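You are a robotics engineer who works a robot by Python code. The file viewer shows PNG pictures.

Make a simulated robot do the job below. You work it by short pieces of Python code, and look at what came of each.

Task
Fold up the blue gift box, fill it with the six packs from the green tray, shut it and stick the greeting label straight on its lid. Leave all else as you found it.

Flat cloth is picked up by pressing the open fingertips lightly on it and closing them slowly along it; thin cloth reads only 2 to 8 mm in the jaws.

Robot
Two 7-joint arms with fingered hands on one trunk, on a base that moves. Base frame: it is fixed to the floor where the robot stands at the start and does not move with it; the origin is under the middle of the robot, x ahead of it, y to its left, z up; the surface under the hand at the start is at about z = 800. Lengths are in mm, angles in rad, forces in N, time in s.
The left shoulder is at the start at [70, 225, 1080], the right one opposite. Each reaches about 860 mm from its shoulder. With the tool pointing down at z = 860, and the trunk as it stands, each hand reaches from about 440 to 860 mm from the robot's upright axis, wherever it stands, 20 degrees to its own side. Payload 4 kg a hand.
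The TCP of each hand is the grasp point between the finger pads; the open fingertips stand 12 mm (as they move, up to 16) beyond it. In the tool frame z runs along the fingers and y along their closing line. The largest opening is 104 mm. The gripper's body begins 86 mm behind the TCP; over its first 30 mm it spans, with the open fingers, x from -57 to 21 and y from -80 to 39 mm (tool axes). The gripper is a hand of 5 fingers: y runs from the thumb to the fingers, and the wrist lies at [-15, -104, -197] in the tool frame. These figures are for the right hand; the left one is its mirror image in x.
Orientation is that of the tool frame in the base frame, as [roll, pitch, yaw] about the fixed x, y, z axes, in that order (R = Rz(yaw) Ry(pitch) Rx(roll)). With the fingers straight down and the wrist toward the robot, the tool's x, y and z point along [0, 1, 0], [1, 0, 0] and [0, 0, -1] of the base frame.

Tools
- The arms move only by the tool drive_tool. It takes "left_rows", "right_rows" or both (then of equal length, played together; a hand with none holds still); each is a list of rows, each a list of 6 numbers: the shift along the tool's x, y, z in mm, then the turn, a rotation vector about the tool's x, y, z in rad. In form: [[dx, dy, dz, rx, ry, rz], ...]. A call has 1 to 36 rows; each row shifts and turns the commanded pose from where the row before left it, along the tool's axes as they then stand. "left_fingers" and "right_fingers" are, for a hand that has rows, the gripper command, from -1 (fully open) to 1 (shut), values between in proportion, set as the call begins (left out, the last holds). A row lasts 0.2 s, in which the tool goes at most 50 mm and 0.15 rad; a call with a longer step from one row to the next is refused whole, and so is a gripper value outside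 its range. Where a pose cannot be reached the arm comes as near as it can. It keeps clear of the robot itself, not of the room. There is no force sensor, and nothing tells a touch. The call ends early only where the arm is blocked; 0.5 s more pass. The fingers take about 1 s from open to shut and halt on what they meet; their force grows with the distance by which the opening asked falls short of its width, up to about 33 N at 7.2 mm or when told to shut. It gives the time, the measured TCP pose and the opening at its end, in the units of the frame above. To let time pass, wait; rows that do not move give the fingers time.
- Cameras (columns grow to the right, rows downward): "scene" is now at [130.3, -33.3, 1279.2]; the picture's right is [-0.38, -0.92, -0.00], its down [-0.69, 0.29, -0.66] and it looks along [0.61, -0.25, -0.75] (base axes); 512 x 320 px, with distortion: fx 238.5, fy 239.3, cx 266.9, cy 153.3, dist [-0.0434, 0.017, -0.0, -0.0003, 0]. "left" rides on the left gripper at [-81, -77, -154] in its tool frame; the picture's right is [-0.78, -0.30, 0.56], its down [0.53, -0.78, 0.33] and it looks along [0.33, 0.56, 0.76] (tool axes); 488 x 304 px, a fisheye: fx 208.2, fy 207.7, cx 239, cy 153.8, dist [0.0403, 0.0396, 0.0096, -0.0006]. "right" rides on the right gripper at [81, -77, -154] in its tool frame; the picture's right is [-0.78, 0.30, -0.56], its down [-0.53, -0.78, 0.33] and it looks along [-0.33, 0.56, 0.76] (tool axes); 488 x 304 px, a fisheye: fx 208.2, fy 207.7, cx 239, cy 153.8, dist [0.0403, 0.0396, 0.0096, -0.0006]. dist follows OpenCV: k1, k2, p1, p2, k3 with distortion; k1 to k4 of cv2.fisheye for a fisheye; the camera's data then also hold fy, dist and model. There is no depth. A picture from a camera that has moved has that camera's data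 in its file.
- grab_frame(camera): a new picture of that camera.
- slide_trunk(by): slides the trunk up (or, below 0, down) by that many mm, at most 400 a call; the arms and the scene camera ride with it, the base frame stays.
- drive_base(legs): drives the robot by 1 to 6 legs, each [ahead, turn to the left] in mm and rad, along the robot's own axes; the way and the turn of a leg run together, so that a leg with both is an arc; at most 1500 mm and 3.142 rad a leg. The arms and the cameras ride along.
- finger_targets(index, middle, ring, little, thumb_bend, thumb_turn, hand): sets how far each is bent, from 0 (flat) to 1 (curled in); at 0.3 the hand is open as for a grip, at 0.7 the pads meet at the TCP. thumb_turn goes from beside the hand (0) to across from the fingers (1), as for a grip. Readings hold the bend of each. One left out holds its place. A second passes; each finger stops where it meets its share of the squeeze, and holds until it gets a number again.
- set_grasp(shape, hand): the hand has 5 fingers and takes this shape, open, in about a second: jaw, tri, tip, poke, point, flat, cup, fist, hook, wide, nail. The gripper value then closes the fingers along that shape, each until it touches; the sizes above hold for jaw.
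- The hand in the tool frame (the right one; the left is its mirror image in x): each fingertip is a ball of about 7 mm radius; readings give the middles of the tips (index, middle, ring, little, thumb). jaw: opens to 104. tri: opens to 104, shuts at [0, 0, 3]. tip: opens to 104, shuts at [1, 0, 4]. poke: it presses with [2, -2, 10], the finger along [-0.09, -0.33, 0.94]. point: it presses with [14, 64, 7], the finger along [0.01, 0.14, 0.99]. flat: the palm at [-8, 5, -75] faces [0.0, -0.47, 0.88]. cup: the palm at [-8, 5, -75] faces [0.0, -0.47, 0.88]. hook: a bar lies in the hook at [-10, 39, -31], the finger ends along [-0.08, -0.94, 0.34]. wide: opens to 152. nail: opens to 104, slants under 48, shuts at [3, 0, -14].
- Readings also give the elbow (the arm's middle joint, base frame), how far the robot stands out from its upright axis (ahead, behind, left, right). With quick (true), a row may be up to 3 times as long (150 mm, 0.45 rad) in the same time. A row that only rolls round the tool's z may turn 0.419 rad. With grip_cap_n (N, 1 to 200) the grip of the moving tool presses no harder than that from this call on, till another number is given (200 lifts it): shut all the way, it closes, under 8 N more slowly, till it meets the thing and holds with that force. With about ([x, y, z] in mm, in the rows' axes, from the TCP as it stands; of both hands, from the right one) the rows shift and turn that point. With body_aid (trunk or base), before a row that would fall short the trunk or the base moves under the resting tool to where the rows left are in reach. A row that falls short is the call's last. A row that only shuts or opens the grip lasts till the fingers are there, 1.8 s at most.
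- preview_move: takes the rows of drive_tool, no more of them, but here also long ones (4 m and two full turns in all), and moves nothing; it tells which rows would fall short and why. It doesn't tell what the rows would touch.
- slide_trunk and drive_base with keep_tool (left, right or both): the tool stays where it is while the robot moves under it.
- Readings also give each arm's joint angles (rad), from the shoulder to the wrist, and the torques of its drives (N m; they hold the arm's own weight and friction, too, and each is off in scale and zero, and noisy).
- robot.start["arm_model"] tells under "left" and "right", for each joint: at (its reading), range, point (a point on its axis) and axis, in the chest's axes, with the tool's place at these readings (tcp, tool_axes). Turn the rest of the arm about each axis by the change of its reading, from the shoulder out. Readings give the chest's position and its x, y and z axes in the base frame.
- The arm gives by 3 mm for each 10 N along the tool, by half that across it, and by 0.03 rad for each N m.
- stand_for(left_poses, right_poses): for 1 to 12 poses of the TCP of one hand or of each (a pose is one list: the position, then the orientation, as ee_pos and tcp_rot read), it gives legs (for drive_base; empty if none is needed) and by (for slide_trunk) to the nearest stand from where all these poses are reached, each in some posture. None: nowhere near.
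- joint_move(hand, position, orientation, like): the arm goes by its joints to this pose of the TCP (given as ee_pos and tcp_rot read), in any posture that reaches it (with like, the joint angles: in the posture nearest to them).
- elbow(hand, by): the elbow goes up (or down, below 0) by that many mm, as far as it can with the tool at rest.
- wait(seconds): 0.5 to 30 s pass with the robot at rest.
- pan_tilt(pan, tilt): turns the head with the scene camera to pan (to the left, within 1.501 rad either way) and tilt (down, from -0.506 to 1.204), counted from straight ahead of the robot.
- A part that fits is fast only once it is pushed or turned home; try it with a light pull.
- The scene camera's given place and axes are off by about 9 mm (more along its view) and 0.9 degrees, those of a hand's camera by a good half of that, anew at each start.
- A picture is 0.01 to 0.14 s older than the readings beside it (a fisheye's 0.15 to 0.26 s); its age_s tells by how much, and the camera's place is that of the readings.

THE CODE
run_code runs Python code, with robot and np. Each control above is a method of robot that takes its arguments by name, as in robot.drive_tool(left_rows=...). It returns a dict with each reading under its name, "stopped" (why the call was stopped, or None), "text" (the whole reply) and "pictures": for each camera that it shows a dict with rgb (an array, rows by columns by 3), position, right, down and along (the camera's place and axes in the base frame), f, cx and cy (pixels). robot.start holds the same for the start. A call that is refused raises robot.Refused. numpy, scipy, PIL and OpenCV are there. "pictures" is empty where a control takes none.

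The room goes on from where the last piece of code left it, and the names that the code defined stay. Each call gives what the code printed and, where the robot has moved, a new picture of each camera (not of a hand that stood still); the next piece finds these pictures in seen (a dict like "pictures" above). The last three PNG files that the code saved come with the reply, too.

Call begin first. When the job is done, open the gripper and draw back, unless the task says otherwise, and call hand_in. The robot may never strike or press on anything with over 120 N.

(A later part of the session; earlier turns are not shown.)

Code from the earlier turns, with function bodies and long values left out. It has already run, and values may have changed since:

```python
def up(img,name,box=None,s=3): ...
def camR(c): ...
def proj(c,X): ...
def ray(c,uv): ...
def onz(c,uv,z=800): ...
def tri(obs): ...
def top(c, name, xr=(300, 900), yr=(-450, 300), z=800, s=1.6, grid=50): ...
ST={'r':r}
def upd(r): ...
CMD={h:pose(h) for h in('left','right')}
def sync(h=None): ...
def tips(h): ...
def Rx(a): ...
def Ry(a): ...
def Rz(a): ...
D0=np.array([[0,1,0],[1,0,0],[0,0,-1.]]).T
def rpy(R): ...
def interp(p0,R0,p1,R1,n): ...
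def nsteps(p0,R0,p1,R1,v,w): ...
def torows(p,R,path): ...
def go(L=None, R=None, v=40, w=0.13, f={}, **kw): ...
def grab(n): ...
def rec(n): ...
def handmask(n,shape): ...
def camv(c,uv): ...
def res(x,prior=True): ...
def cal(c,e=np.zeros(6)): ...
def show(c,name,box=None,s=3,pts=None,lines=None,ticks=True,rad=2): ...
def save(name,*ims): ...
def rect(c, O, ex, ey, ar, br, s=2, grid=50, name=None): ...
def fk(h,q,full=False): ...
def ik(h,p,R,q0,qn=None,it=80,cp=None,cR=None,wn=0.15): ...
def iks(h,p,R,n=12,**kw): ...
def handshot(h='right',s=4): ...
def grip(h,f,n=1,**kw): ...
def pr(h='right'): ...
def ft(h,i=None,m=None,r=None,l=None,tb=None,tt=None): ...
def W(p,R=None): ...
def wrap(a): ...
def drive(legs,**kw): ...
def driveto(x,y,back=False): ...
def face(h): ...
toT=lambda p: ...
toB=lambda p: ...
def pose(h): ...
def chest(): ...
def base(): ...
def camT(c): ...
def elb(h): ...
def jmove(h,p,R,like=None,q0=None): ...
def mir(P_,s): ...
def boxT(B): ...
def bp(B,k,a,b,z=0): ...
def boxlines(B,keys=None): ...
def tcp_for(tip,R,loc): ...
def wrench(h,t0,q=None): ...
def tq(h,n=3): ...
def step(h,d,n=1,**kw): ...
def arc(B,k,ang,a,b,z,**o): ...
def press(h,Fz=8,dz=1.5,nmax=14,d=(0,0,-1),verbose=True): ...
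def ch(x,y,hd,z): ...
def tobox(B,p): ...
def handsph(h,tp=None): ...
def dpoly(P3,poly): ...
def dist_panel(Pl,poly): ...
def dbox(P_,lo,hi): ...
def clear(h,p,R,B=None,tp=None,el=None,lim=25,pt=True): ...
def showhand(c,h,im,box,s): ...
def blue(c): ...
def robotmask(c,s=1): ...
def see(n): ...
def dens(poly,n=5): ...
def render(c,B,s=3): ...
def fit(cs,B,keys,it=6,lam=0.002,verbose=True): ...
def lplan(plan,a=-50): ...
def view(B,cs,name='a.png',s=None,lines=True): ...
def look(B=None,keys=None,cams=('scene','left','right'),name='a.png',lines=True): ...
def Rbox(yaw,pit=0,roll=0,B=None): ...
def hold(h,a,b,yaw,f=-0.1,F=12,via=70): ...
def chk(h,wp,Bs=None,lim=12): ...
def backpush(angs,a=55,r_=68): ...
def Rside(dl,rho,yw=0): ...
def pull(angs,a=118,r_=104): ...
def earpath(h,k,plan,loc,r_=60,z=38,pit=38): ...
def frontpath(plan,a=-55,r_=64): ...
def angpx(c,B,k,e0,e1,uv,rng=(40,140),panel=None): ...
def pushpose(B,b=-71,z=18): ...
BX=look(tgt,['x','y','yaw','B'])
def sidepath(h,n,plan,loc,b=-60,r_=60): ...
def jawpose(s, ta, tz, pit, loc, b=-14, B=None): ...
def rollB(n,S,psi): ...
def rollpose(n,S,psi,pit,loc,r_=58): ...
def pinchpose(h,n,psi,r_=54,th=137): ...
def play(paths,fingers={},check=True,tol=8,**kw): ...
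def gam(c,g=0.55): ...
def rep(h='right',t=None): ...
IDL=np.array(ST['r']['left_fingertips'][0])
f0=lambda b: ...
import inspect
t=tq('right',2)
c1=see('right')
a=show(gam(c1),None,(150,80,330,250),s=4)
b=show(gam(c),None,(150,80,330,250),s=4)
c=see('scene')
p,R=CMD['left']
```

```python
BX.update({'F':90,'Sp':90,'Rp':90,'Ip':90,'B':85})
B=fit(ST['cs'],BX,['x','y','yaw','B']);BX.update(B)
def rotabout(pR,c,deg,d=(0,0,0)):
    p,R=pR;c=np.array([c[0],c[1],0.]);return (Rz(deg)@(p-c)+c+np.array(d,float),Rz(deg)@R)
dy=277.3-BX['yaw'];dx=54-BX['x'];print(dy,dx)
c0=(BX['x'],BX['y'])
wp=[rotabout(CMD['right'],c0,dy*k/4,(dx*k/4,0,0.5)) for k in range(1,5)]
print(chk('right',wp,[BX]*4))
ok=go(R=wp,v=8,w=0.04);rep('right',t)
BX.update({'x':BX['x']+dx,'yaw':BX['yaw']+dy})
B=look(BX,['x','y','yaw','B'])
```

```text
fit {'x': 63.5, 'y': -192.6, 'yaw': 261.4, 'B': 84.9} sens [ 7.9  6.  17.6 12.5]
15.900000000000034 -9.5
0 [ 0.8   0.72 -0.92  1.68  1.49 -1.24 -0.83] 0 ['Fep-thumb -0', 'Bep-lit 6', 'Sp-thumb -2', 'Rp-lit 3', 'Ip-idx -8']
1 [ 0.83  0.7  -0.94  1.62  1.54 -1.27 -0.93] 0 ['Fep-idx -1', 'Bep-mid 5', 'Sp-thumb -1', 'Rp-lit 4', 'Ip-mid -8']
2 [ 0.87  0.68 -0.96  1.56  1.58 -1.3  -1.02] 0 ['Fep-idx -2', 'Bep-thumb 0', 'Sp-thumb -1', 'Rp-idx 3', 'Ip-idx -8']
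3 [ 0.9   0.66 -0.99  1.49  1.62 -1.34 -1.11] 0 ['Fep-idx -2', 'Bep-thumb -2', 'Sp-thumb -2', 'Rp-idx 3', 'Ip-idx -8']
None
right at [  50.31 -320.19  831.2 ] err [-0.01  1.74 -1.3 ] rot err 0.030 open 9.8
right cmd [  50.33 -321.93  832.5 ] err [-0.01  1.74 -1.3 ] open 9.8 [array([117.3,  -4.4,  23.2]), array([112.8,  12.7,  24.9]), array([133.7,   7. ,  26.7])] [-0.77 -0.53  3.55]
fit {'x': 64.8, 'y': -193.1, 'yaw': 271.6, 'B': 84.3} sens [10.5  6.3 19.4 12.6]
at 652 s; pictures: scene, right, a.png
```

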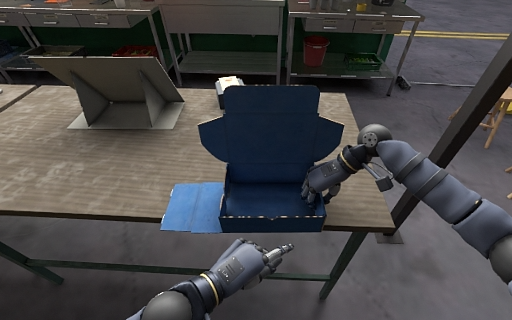

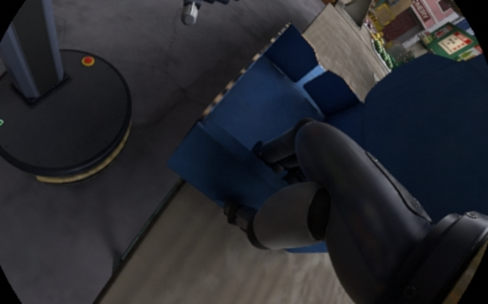

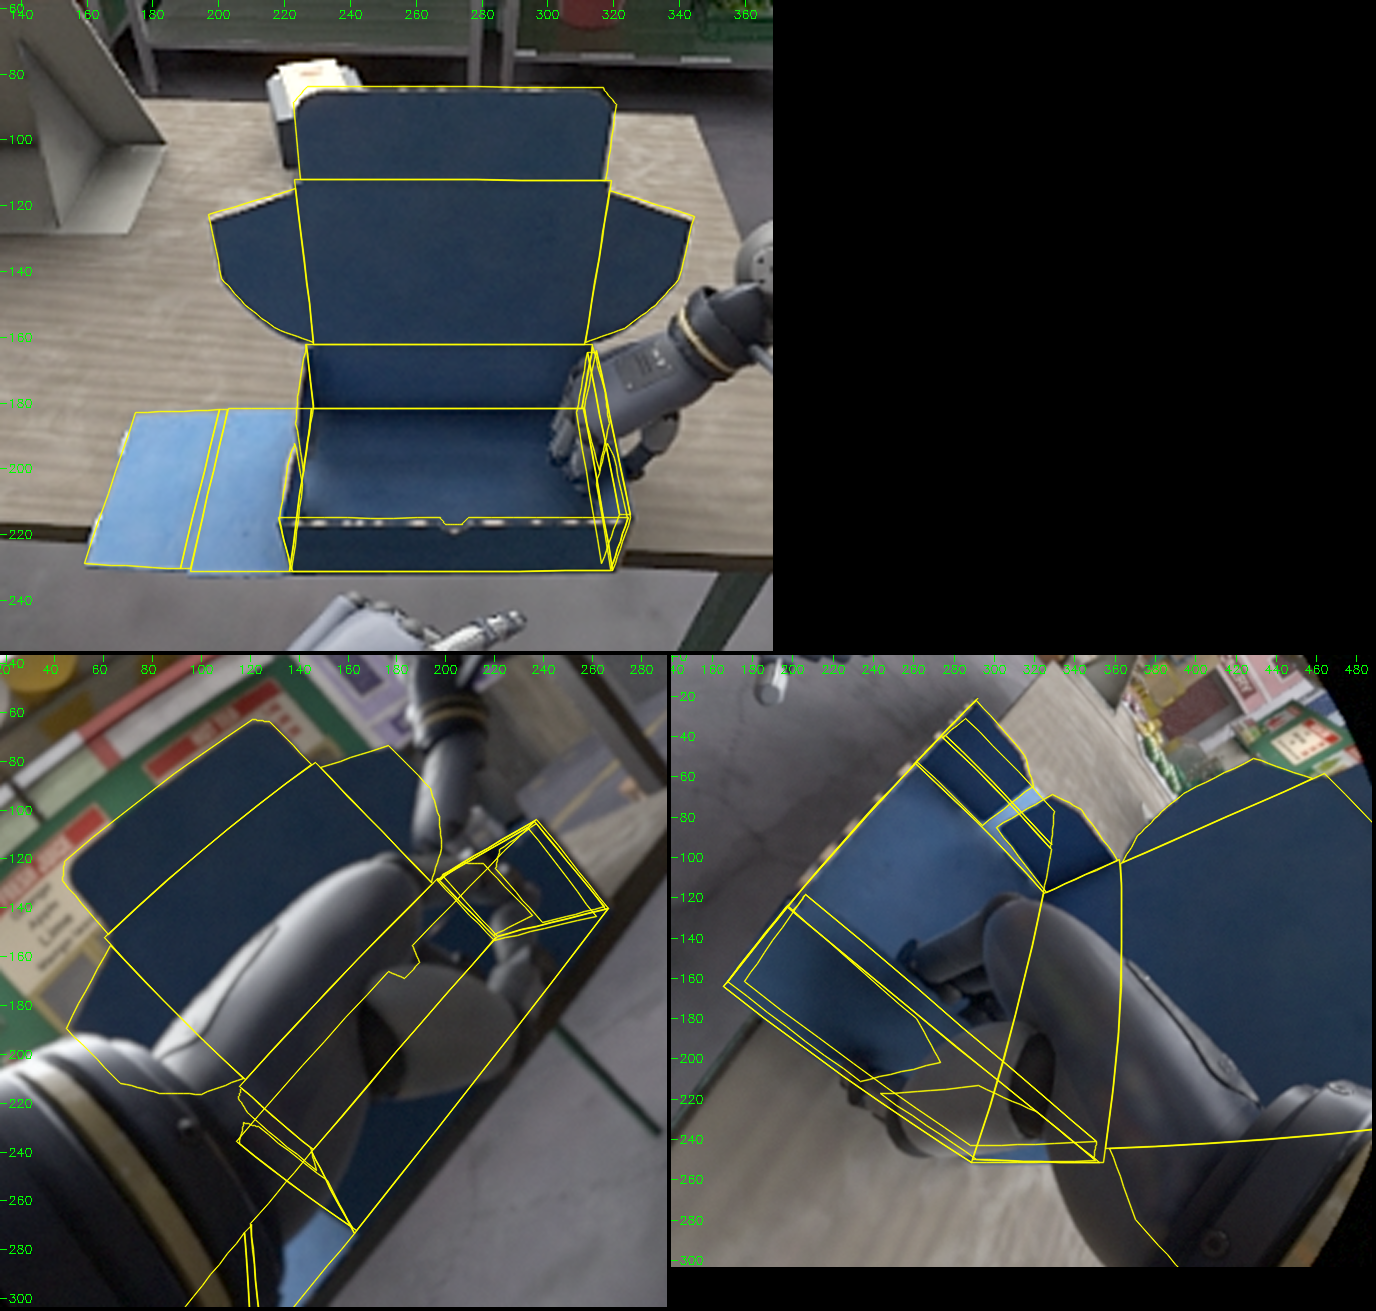

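```python
BX.update(B);rep('right',t);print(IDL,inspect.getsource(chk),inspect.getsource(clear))
Rl=Rbox(-22,20);f1=lambda z,a=121,b=-58:(tcp_for(bp(BX,'base',a,b,z),Rl,IDL),Rl)
p,R=CMD['left']
wp=[(p+[0,0,70],R),f1(125,115,-100),f1(108)]
chk('left',wp,[BX]*3)
go(L=wp,v=25)
rep('left');look(BX,None)
```

```text
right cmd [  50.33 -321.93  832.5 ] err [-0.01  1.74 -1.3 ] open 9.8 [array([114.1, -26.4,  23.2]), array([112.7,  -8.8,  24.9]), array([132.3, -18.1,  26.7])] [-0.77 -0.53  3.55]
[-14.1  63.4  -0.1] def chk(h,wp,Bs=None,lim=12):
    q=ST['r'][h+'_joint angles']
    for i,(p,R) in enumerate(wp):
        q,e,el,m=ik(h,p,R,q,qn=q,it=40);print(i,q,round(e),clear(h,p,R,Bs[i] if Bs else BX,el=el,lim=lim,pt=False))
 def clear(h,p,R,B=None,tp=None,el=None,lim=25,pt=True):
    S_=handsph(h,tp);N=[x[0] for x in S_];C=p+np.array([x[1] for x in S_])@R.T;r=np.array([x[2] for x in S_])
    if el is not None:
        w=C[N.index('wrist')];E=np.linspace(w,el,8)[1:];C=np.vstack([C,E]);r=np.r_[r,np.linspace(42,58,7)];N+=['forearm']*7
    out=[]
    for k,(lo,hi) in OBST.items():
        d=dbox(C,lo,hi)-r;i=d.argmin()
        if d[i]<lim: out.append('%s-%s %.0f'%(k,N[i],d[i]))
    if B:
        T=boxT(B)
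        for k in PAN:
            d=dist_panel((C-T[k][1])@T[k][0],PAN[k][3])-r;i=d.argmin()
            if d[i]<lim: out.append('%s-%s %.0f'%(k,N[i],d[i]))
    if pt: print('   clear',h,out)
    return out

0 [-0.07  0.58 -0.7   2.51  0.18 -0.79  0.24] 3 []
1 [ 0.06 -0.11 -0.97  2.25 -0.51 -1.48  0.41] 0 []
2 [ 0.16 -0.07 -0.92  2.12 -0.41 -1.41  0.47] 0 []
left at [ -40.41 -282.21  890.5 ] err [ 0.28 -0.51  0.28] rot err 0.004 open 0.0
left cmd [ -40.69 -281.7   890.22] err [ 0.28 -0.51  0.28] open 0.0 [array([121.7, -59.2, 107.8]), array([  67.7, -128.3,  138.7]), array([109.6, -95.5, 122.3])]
at 654 s; pictures: scene, left, a.png
```

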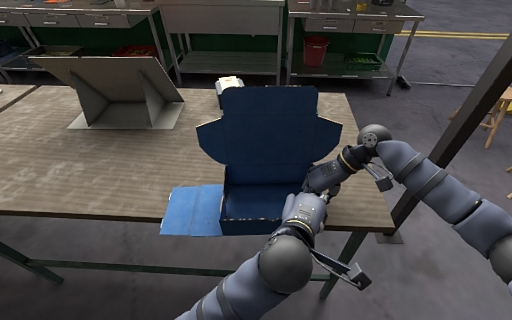

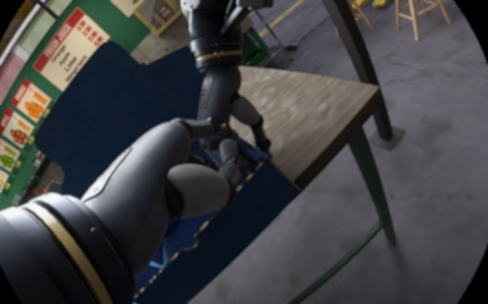

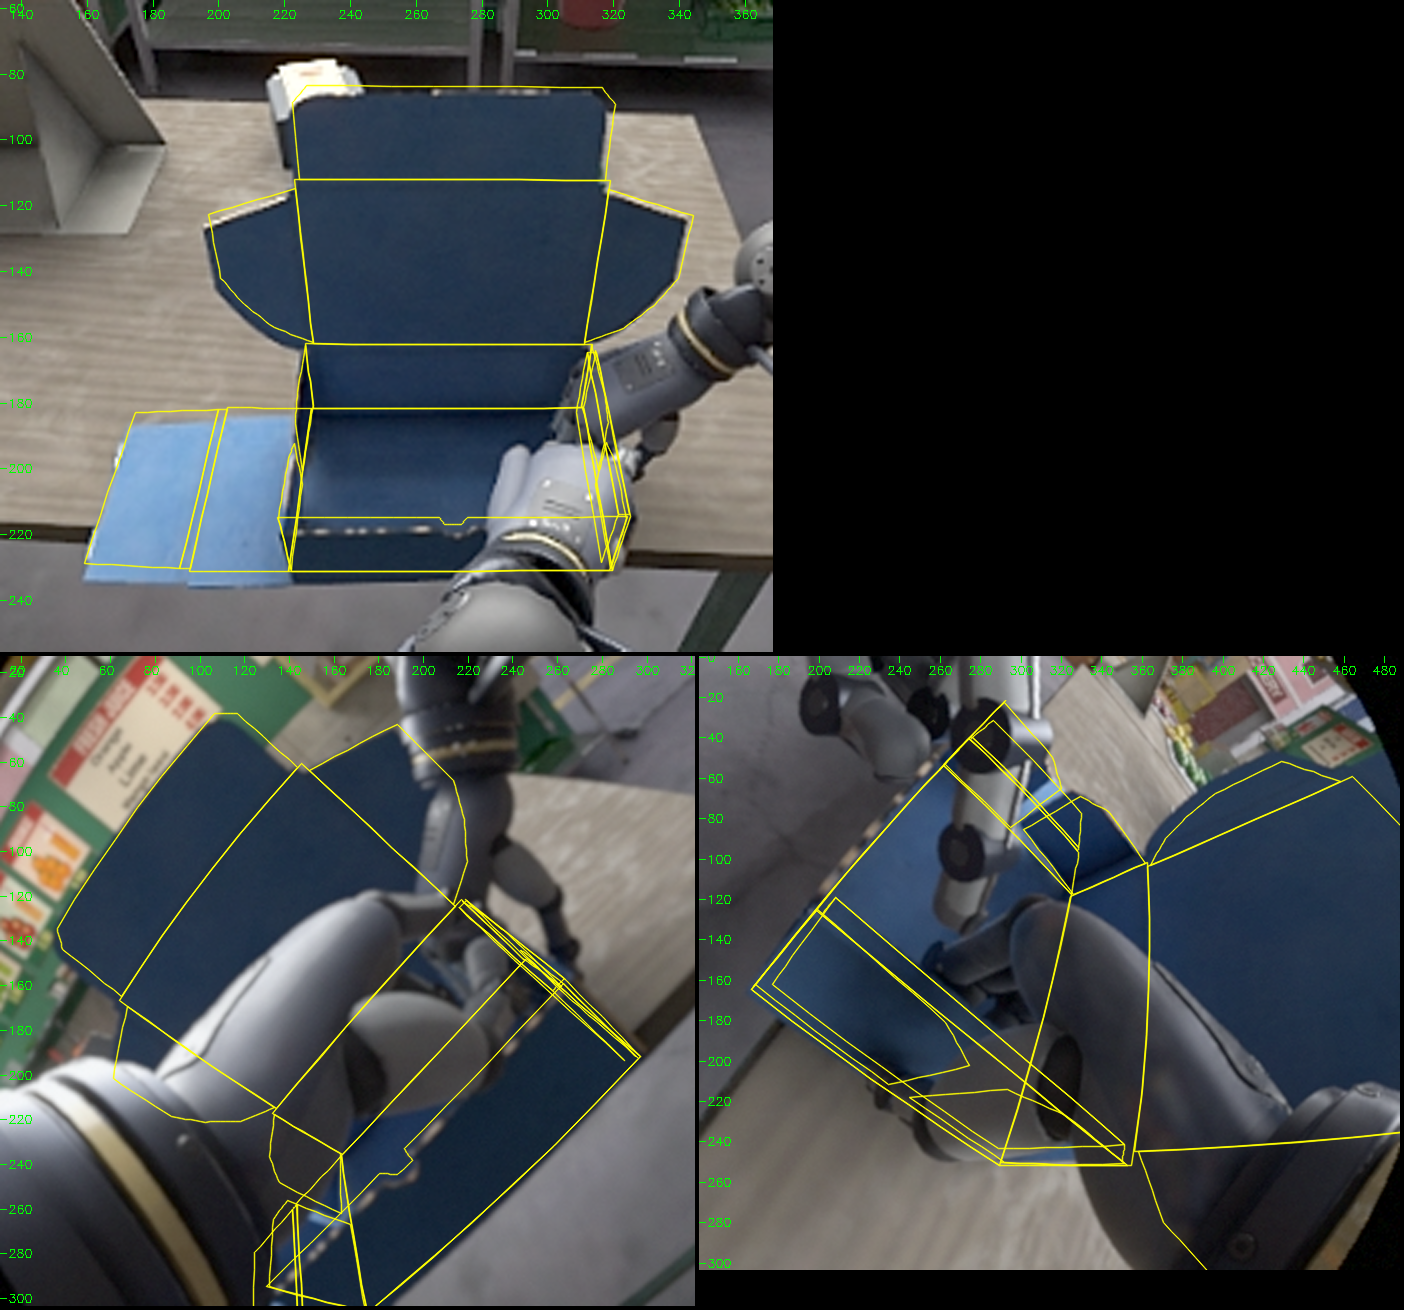

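```python
B=fit(ST['cs'],BX,['x','y','yaw','B']);BX.update(B)
Rl=Rbox(-22,20)
go(L=[f1(100,122,-55)],v=15);tl=tq('left',2);ST['t0left']=tl
grip('right',1,2,grip_cap_n=12);rep('right',t)
ims=[]
for k in range(12):
    step('left',(0,0,-1.5),tol=10);F=wrench('left',tl)
    print(k,'cmd z',round(CMD['left'][0][2],1),'err',(pose('left')[0]-CMD['left'][0]).round(1),'tip',tobox(BX,tips('left')[0]).round(1),'F',F.round(1),'R open',ST['r']['right_opening'],'R err',(pose('right')[0]-CMD['right'][0]).round(1))
    if k in(2,6) : ims.append(show(gam(see('right')),None,(160,80,300,220),s=4))
    if F[2]<-12: break
ims.append(show(gam(see('right')),None,(160,80,300,220),s=4));save('r.png',*ims)
show(gam(see('left')),'l.png',(190,90,330,220),s=6)
```

```text
fit {'x': 60.9, 'y': -192.5, 'yaw': 273.4, 'B': 84.9} sens [ 7.8  6.7 17.8 13.6]
left at [ -37.48 -286.85  882.7 ] err [ 1.22 -1.65  0.48] rot err 0.004 open 0.0
right cmd [  50.33 -321.93  832.5 ] err [-0.88  0.84 -1.4 ] open 9.2 [array([115.5, -25.2,  24.1]), array([116.2,  -8.9,  24.2]), array([135.7, -18.9,  25.7])] [-0.22 -0.8   3.56]
0 cmd z 880.7 err [1.2 0.2 0.7] tip [122.1 -55.4  98.9] F [-0.3 -0.9  0.7] R open 8.2 R err [-0.8  0.9 -1.4]
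1 cmd z 879.2 err [ 1.1 -0.9  0.5] tip [123.1 -55.6  97.2] F [ 2.4 -1.  -1.2] R open 8.1 R err [-0.9  0.8 -1.4]
2 cmd z 877.7 err [ 1.3 -1.6  0.2] tip [123.9 -55.4  95.4] F [ 0.4 -1.   0.1] R open 8.1 R err [-0.9  0.8 -1.4]
3 cmd z 876.2 err [ 0.7  0.6 -1.6] tip [121.7 -55.8  92.1] F [ 1.1 -1.  -0.7] R open 8.1 R err [-0.9  0.8 -1.4]
4 cmd z 874.7 err [ 0.5 -0.1 -1.2] tip [122.3 -56.1  91. ] F [ 1.2 -0.6 -0.7] R open 8.1 R err [-0.9  0.8 -1.4]
5 cmd z 873.2 err [ 2.3 -0.8 -1.7] tip [123.1 -54.3  89. ] F [ 0.5 -1.3 -0.9] R open 8.1 R err [-0.9  0.8 -1.4]
6 cmd z 871.7 err [ 1.2 -0.2 -0.9] tip [122.6 -55.5  88.3] F [-0.9  0.6  1.2] R open 8.1 R err [-0.9  0.7 -1.5]
7 cmd z 870.2 err [ 0.2  0.5 -2. ] tip [121.8 -55.   85.8] F [-0.4  0.3  0.2] R open 8.1 R err [-1.   0.8 -1.6]
8 cmd z 868.7 err [ 1.3  0.8 -1.2] tip [121.7 -54.   85.3] F [ 0.2 -0.5 -1.7] R open 8.1 R err [-0.9  0.7 -1.8]
9 cmd z 867.2 err [ 1.3 -0.  -0.3] tip [121.1 -53.4  86. ] F [ 2.1 -1.2 -3.6] R open 8.1 R err [-0.9  0.8 -1.7]
10 cmd z 865.7 err [ 1.4 -0.5  0.3] tip [122.4 -54.6  84.6] F [ 0.8 -0.6 -4.6] R open 8.1 R err [-0.9  0.8 -1.7]
11 cmd z 864.2 err [ 1.3 -0.4  1.6] tip [122.  -53.6  84.6] F [ 1.2 -1.  -6.5] R open 8.1 R err [-1.   0.9 -1.7]
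at 663 s; pictures: scene, left, r.png, l.png
```

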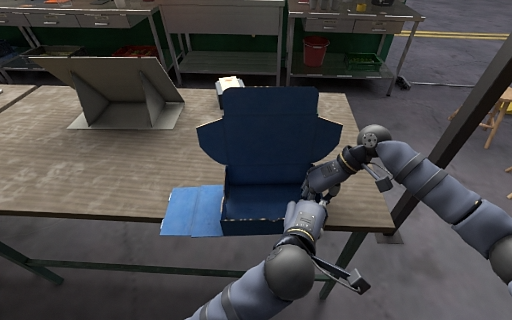

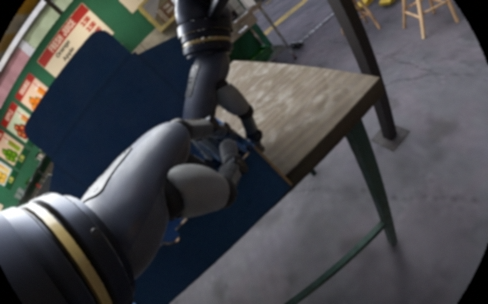

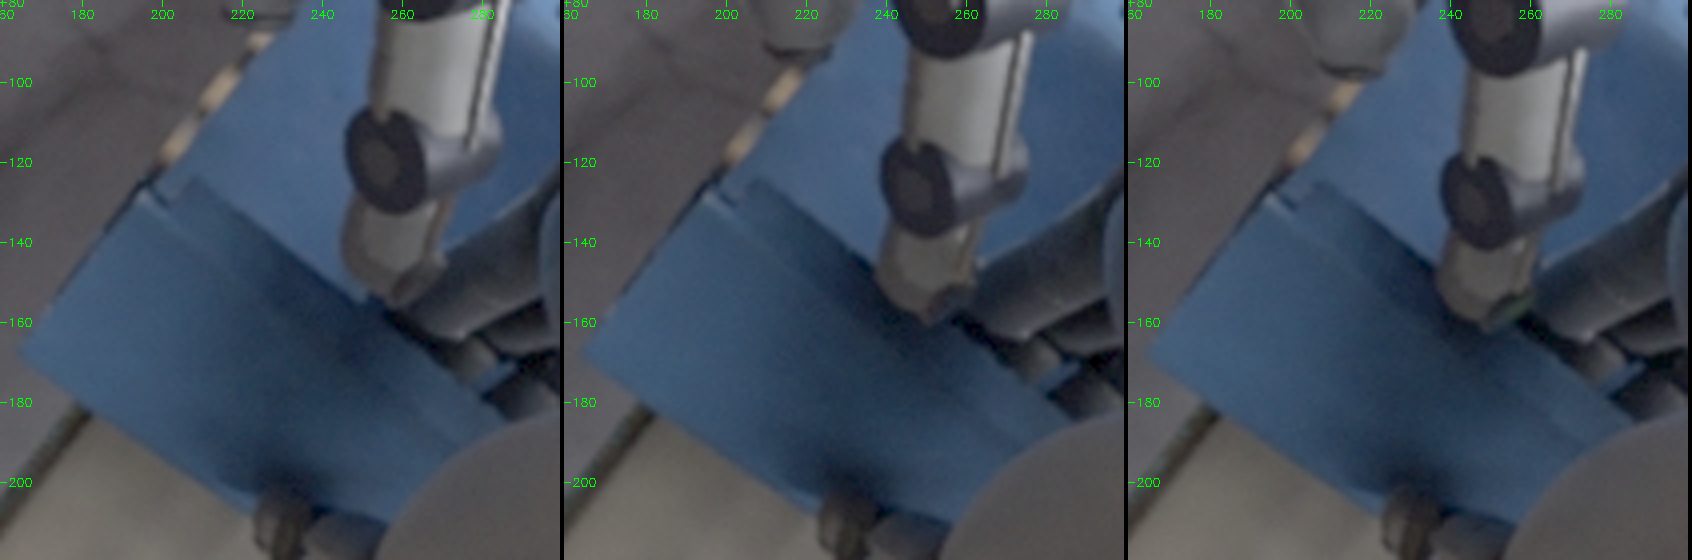

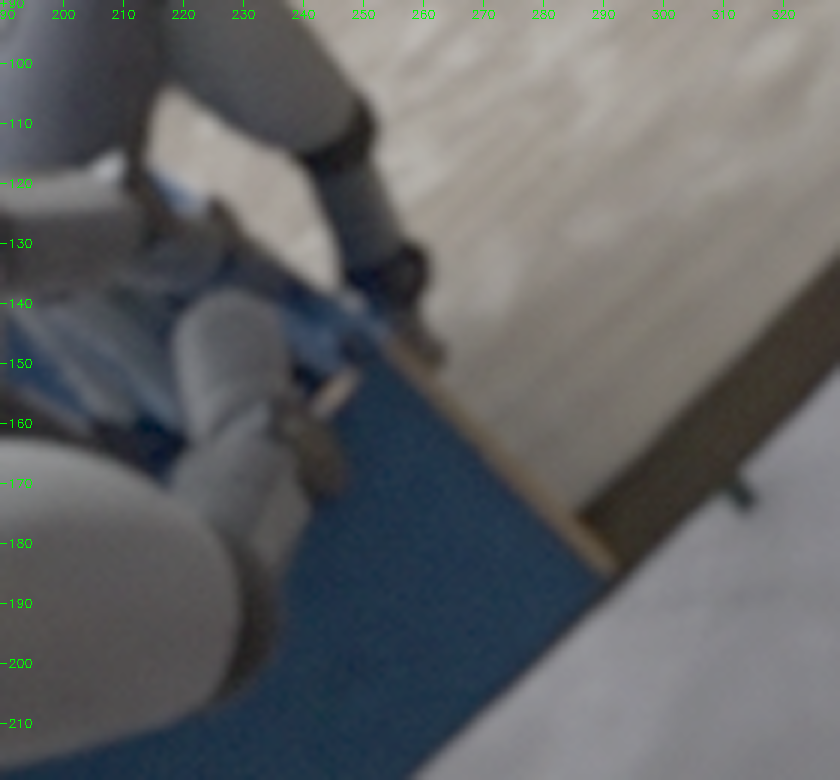

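```python
for k in range(4):
    step('left',(0,0,-1.2),tol=10);F=wrench('left',tl)
    print(k,'err',(pose('left')[0]-CMD['left'][0]).round(1),'tip',tobox(BX,tips('left')[0]).round(1),'F',F.round(1),'R open',ST['r']['right_opening'])
    if F[2]<-13: break
grip('right',1,3,grip_cap_n=28);rep('right',t)
ims=[show(gam(see('scene')),None,(270,150,350,250),s=6)]
grip('right',0.65,3,grip_cap_n=15);grip('right',0.1,4);rep('right',t)
ims.append(show(gam(see('scene')),None,(270,150,350,250),s=6));save('s.png',*ims)
show(gam(see('right')),'r.png',(150,60,350,260),s=5)
show(gam(see('left')),'l.png',(170,90,330,220),s=6)
```

```text
0 err [1.7 1.1 1.2] tip [120.4 -53.1  83.2] F [ 0.5 -2.3 -6.9] R open 8.1
1 err [1.8 1.2 2. ] tip [120.2 -53.   82.9] F [-0.  -1.5 -7.4] R open 8.1
2 err [1.9 0.3 2.7] tip [121.  -52.9  82.5] F [-1.5 -2.2 -8.1] R open 8.1
3 err [1.7 1.6 3.1] tip [120.  -52.7  82.4] F [-1.8 -1.3 -8.5] R open 8.1
right cmd [  50.33 -321.93  832.5 ] err [-3.24  1.67 -0.7 ] open 7.1 [array([116.9, -27.7,  24.8]), array([115.4, -12.3,  24.9]), array([135. , -20. ,  26.3])] [3.14 0.98 5.71]
right cmd [  50.33 -321.93  832.5 ] err [-1.57 -0.64 -0.7 ] open 45.9 [array([ 99. , -29.1,  23.7]), array([ 97.4, -11.9,  23.4]), array([160.5, -16.3,  24.9])] [-0.3  -0.69  2.67]
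at 670 s; pictures: scene, right, left, s.png, r.png, l.png
```

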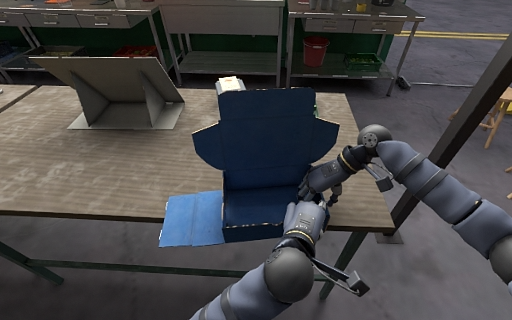

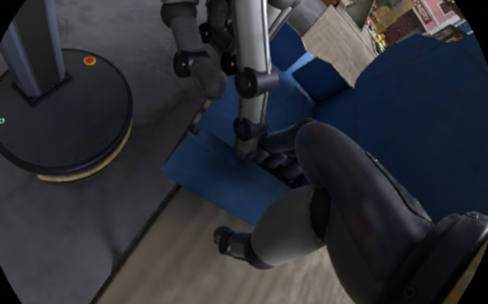

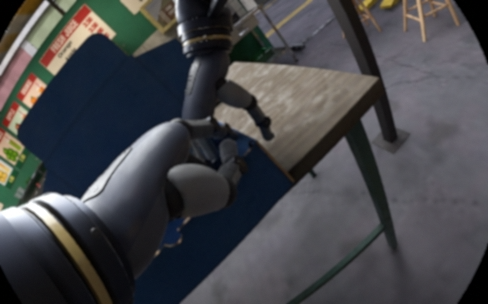

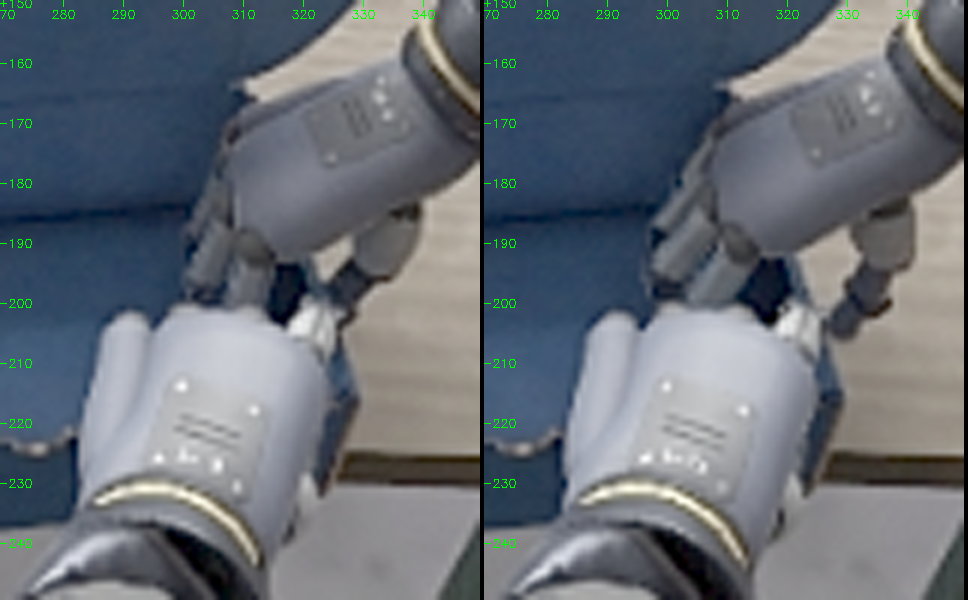

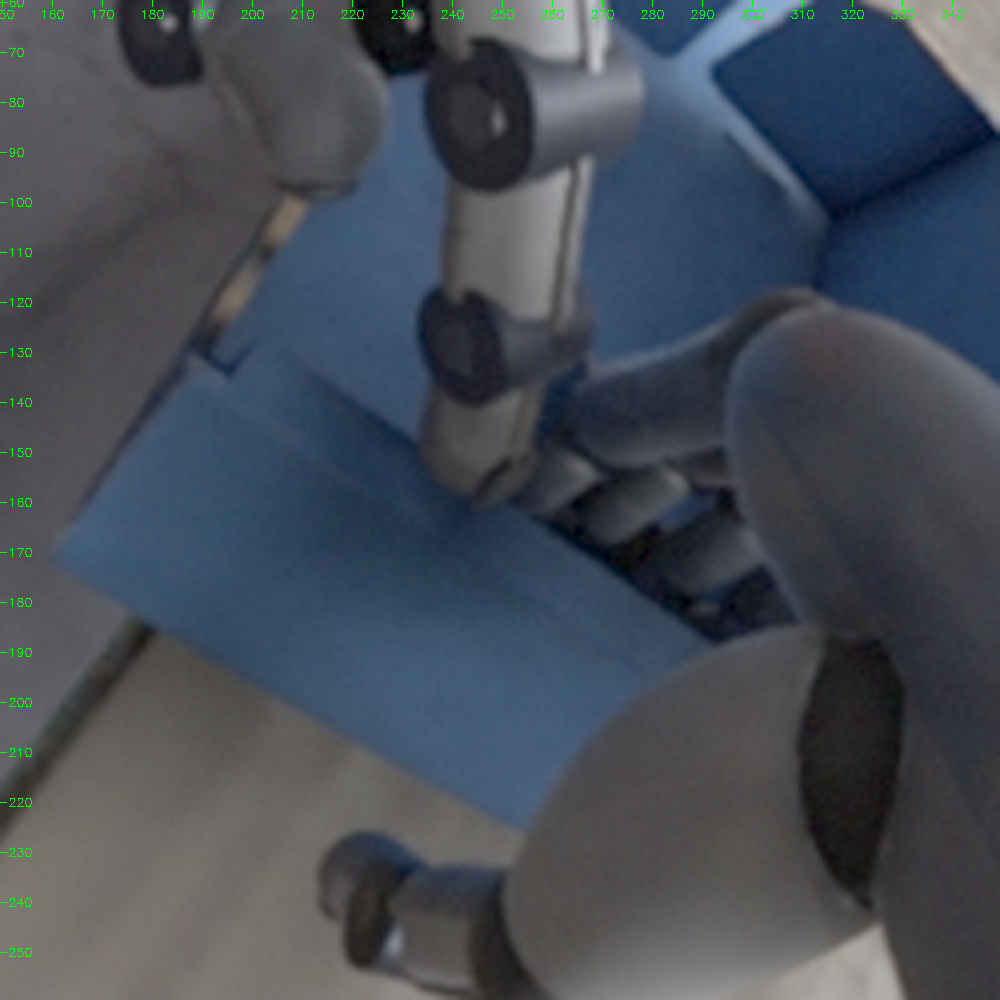

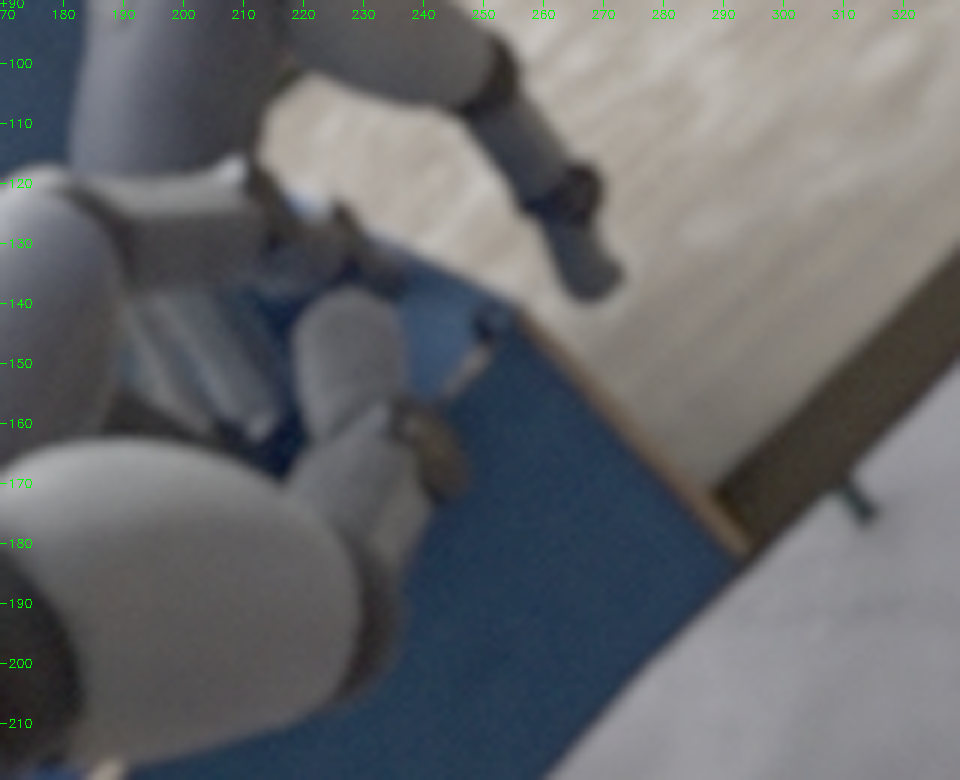

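```python
go(L=[f1(110,120,-55),f1(135,60,-110)],v=20)
B=look(BX,['x','y','yaw','B']);BX.update(B)
show(gam(ST['cs'][0]),'s.png',(270,150,350,250),s=8)
show(gam(ST['cs'][1]),'l.png',(170,70,370,220),s=6)
```

```text
left at [ -96.24 -226.52  915.6 ] err [ 1.05  0.04 -1.62] rot err 0.002 open 96.0
fit {'x': 51.2, 'y': -196.6, 'yaw': 278.4, 'B': 84.4} sens [ 8.5  6.8 19.6 12.1]
at 672 s; pictures: scene, left, a.png, s.png, l.png
```

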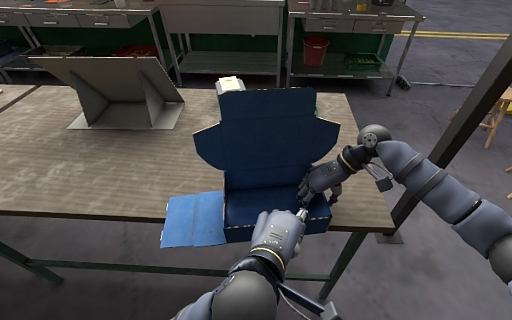

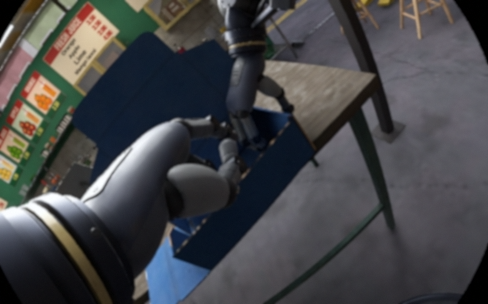

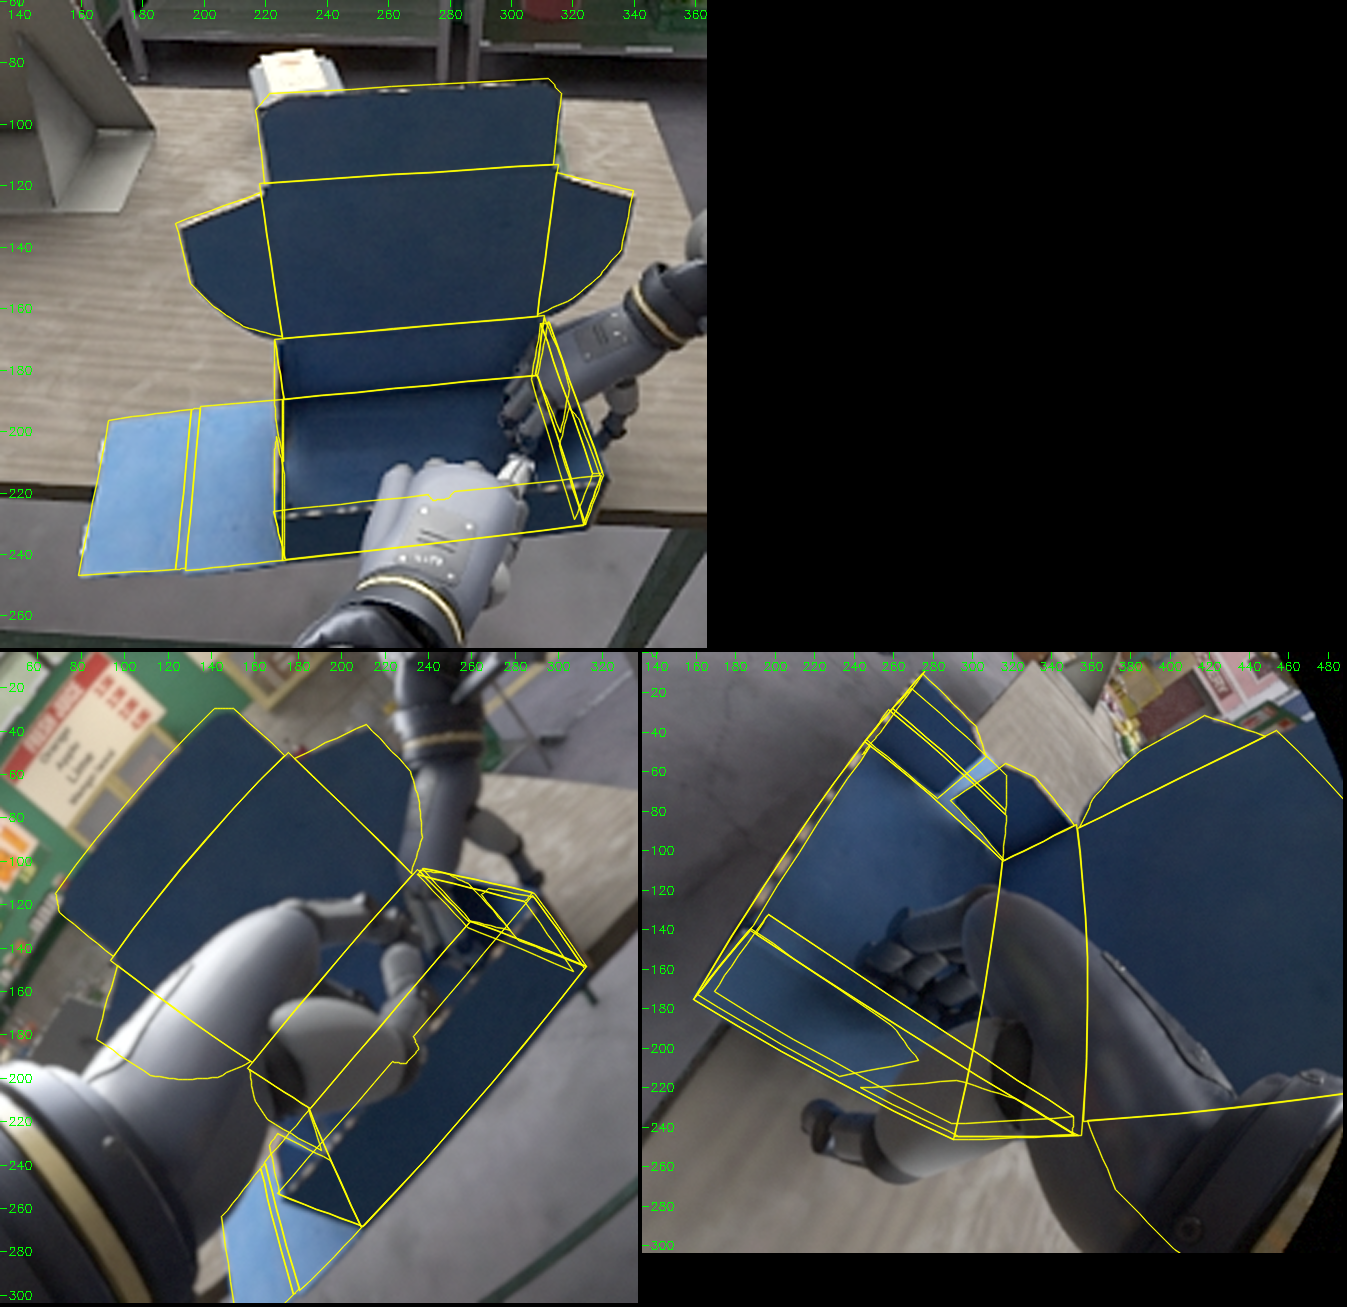

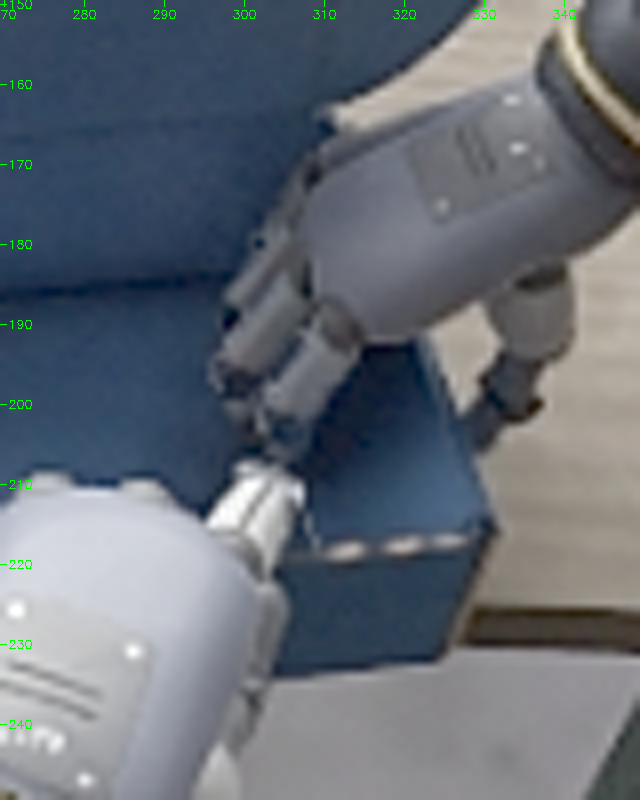

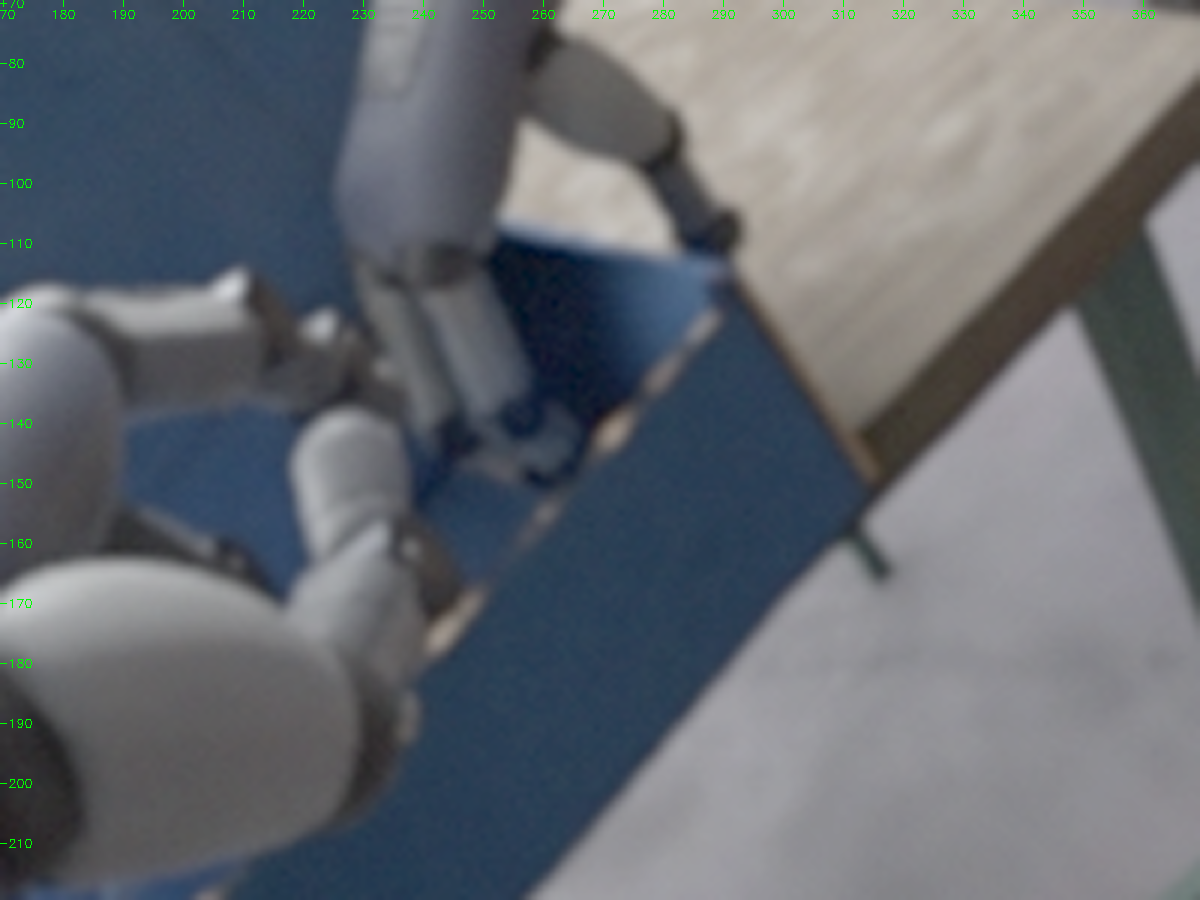

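```python
Rl=Rbox(-22,20)
go(L=[f1(170,-90,-130)],v=35)
grip('right',-0.4,4)
go(R=[(CMD['right'][0]+[0,0,90],None)],v=20);sync('right')
def palmpose(s,z,b=28,tilt=35,a=123,B=None):
    B=B or BX;R=Rz(B['yaw']-270)@Ry(-tilt)@Rz(s*90)@D0
    return (bp(B,'base',s*a,b,z),R)
B=look(BX,['x','y','yaw','B']);BX.update(B)
BX.update({'Rp':70,'Ip':80})
wp=[palmpose(1,110),palmpose(1,60),palmpose(1,30),palmpose(1,15)]
print(wp[0][1]);chk('right',wp,[BX]*4)
show(gam(ST['cs'][0]),'s.png',(270,150,350,250),s=8)
show(gam(ST['cs'][2]),'r.png',(130,70,370,260),s=5)
```

```text
NOT MOVED: ['left hand would fall short: row 2, 3, 4, 5 (row 2: joint 4 at its end (1 is at the shoulder); short by 22.0 mm and 0.017 rad; the last pose is in reach with the trunk moved by 150.0 mm; with body_aid the robot looks for a place from which the rows are in reach)']
left at [ -96.24 -226.52  915.6 ] err [  48.87 -127.67  -36.62] rot err 0.088 open 96.0
right at [  51.16 -318.88  921.8 ] err [ 0.83  3.06 -0.7 ] rot err 0.032 open 72.3
fit {'x': 50.1, 'y': -196.5, 'yaw': 278.5, 'B': 83.7} sens [ 7.4  7.  19.4 14.5]
[[-0.81 -0.15  0.57]
 [-0.12  0.99  0.08]
 [-0.57  0.   -0.82]]
0 [ 0.78  0.79 -0.81  1.85  1.33 -1.   -1.17] 0 []
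1 [ 0.71  0.77 -0.84  1.8   1.31 -0.91 -1.25] 0 ['Ip-idx 11']
2 [ 0.66  0.76 -0.86  1.75  1.3  -0.86 -1.3 ] 0 ['Rp-palm 4', 'Ip-idx -4']
3 [ 0.64  0.75 -0.87  1.72  1.3  -0.84 -1.33] 0 ['table-idx 4', 'base-idx 1', 'Fep-palm 2', 'Sp-palm -2', 'Rp-palm -6', 'Ip-mid -6']
at 675 s; pictures: scene, right, a.png, s.png, r.png
```

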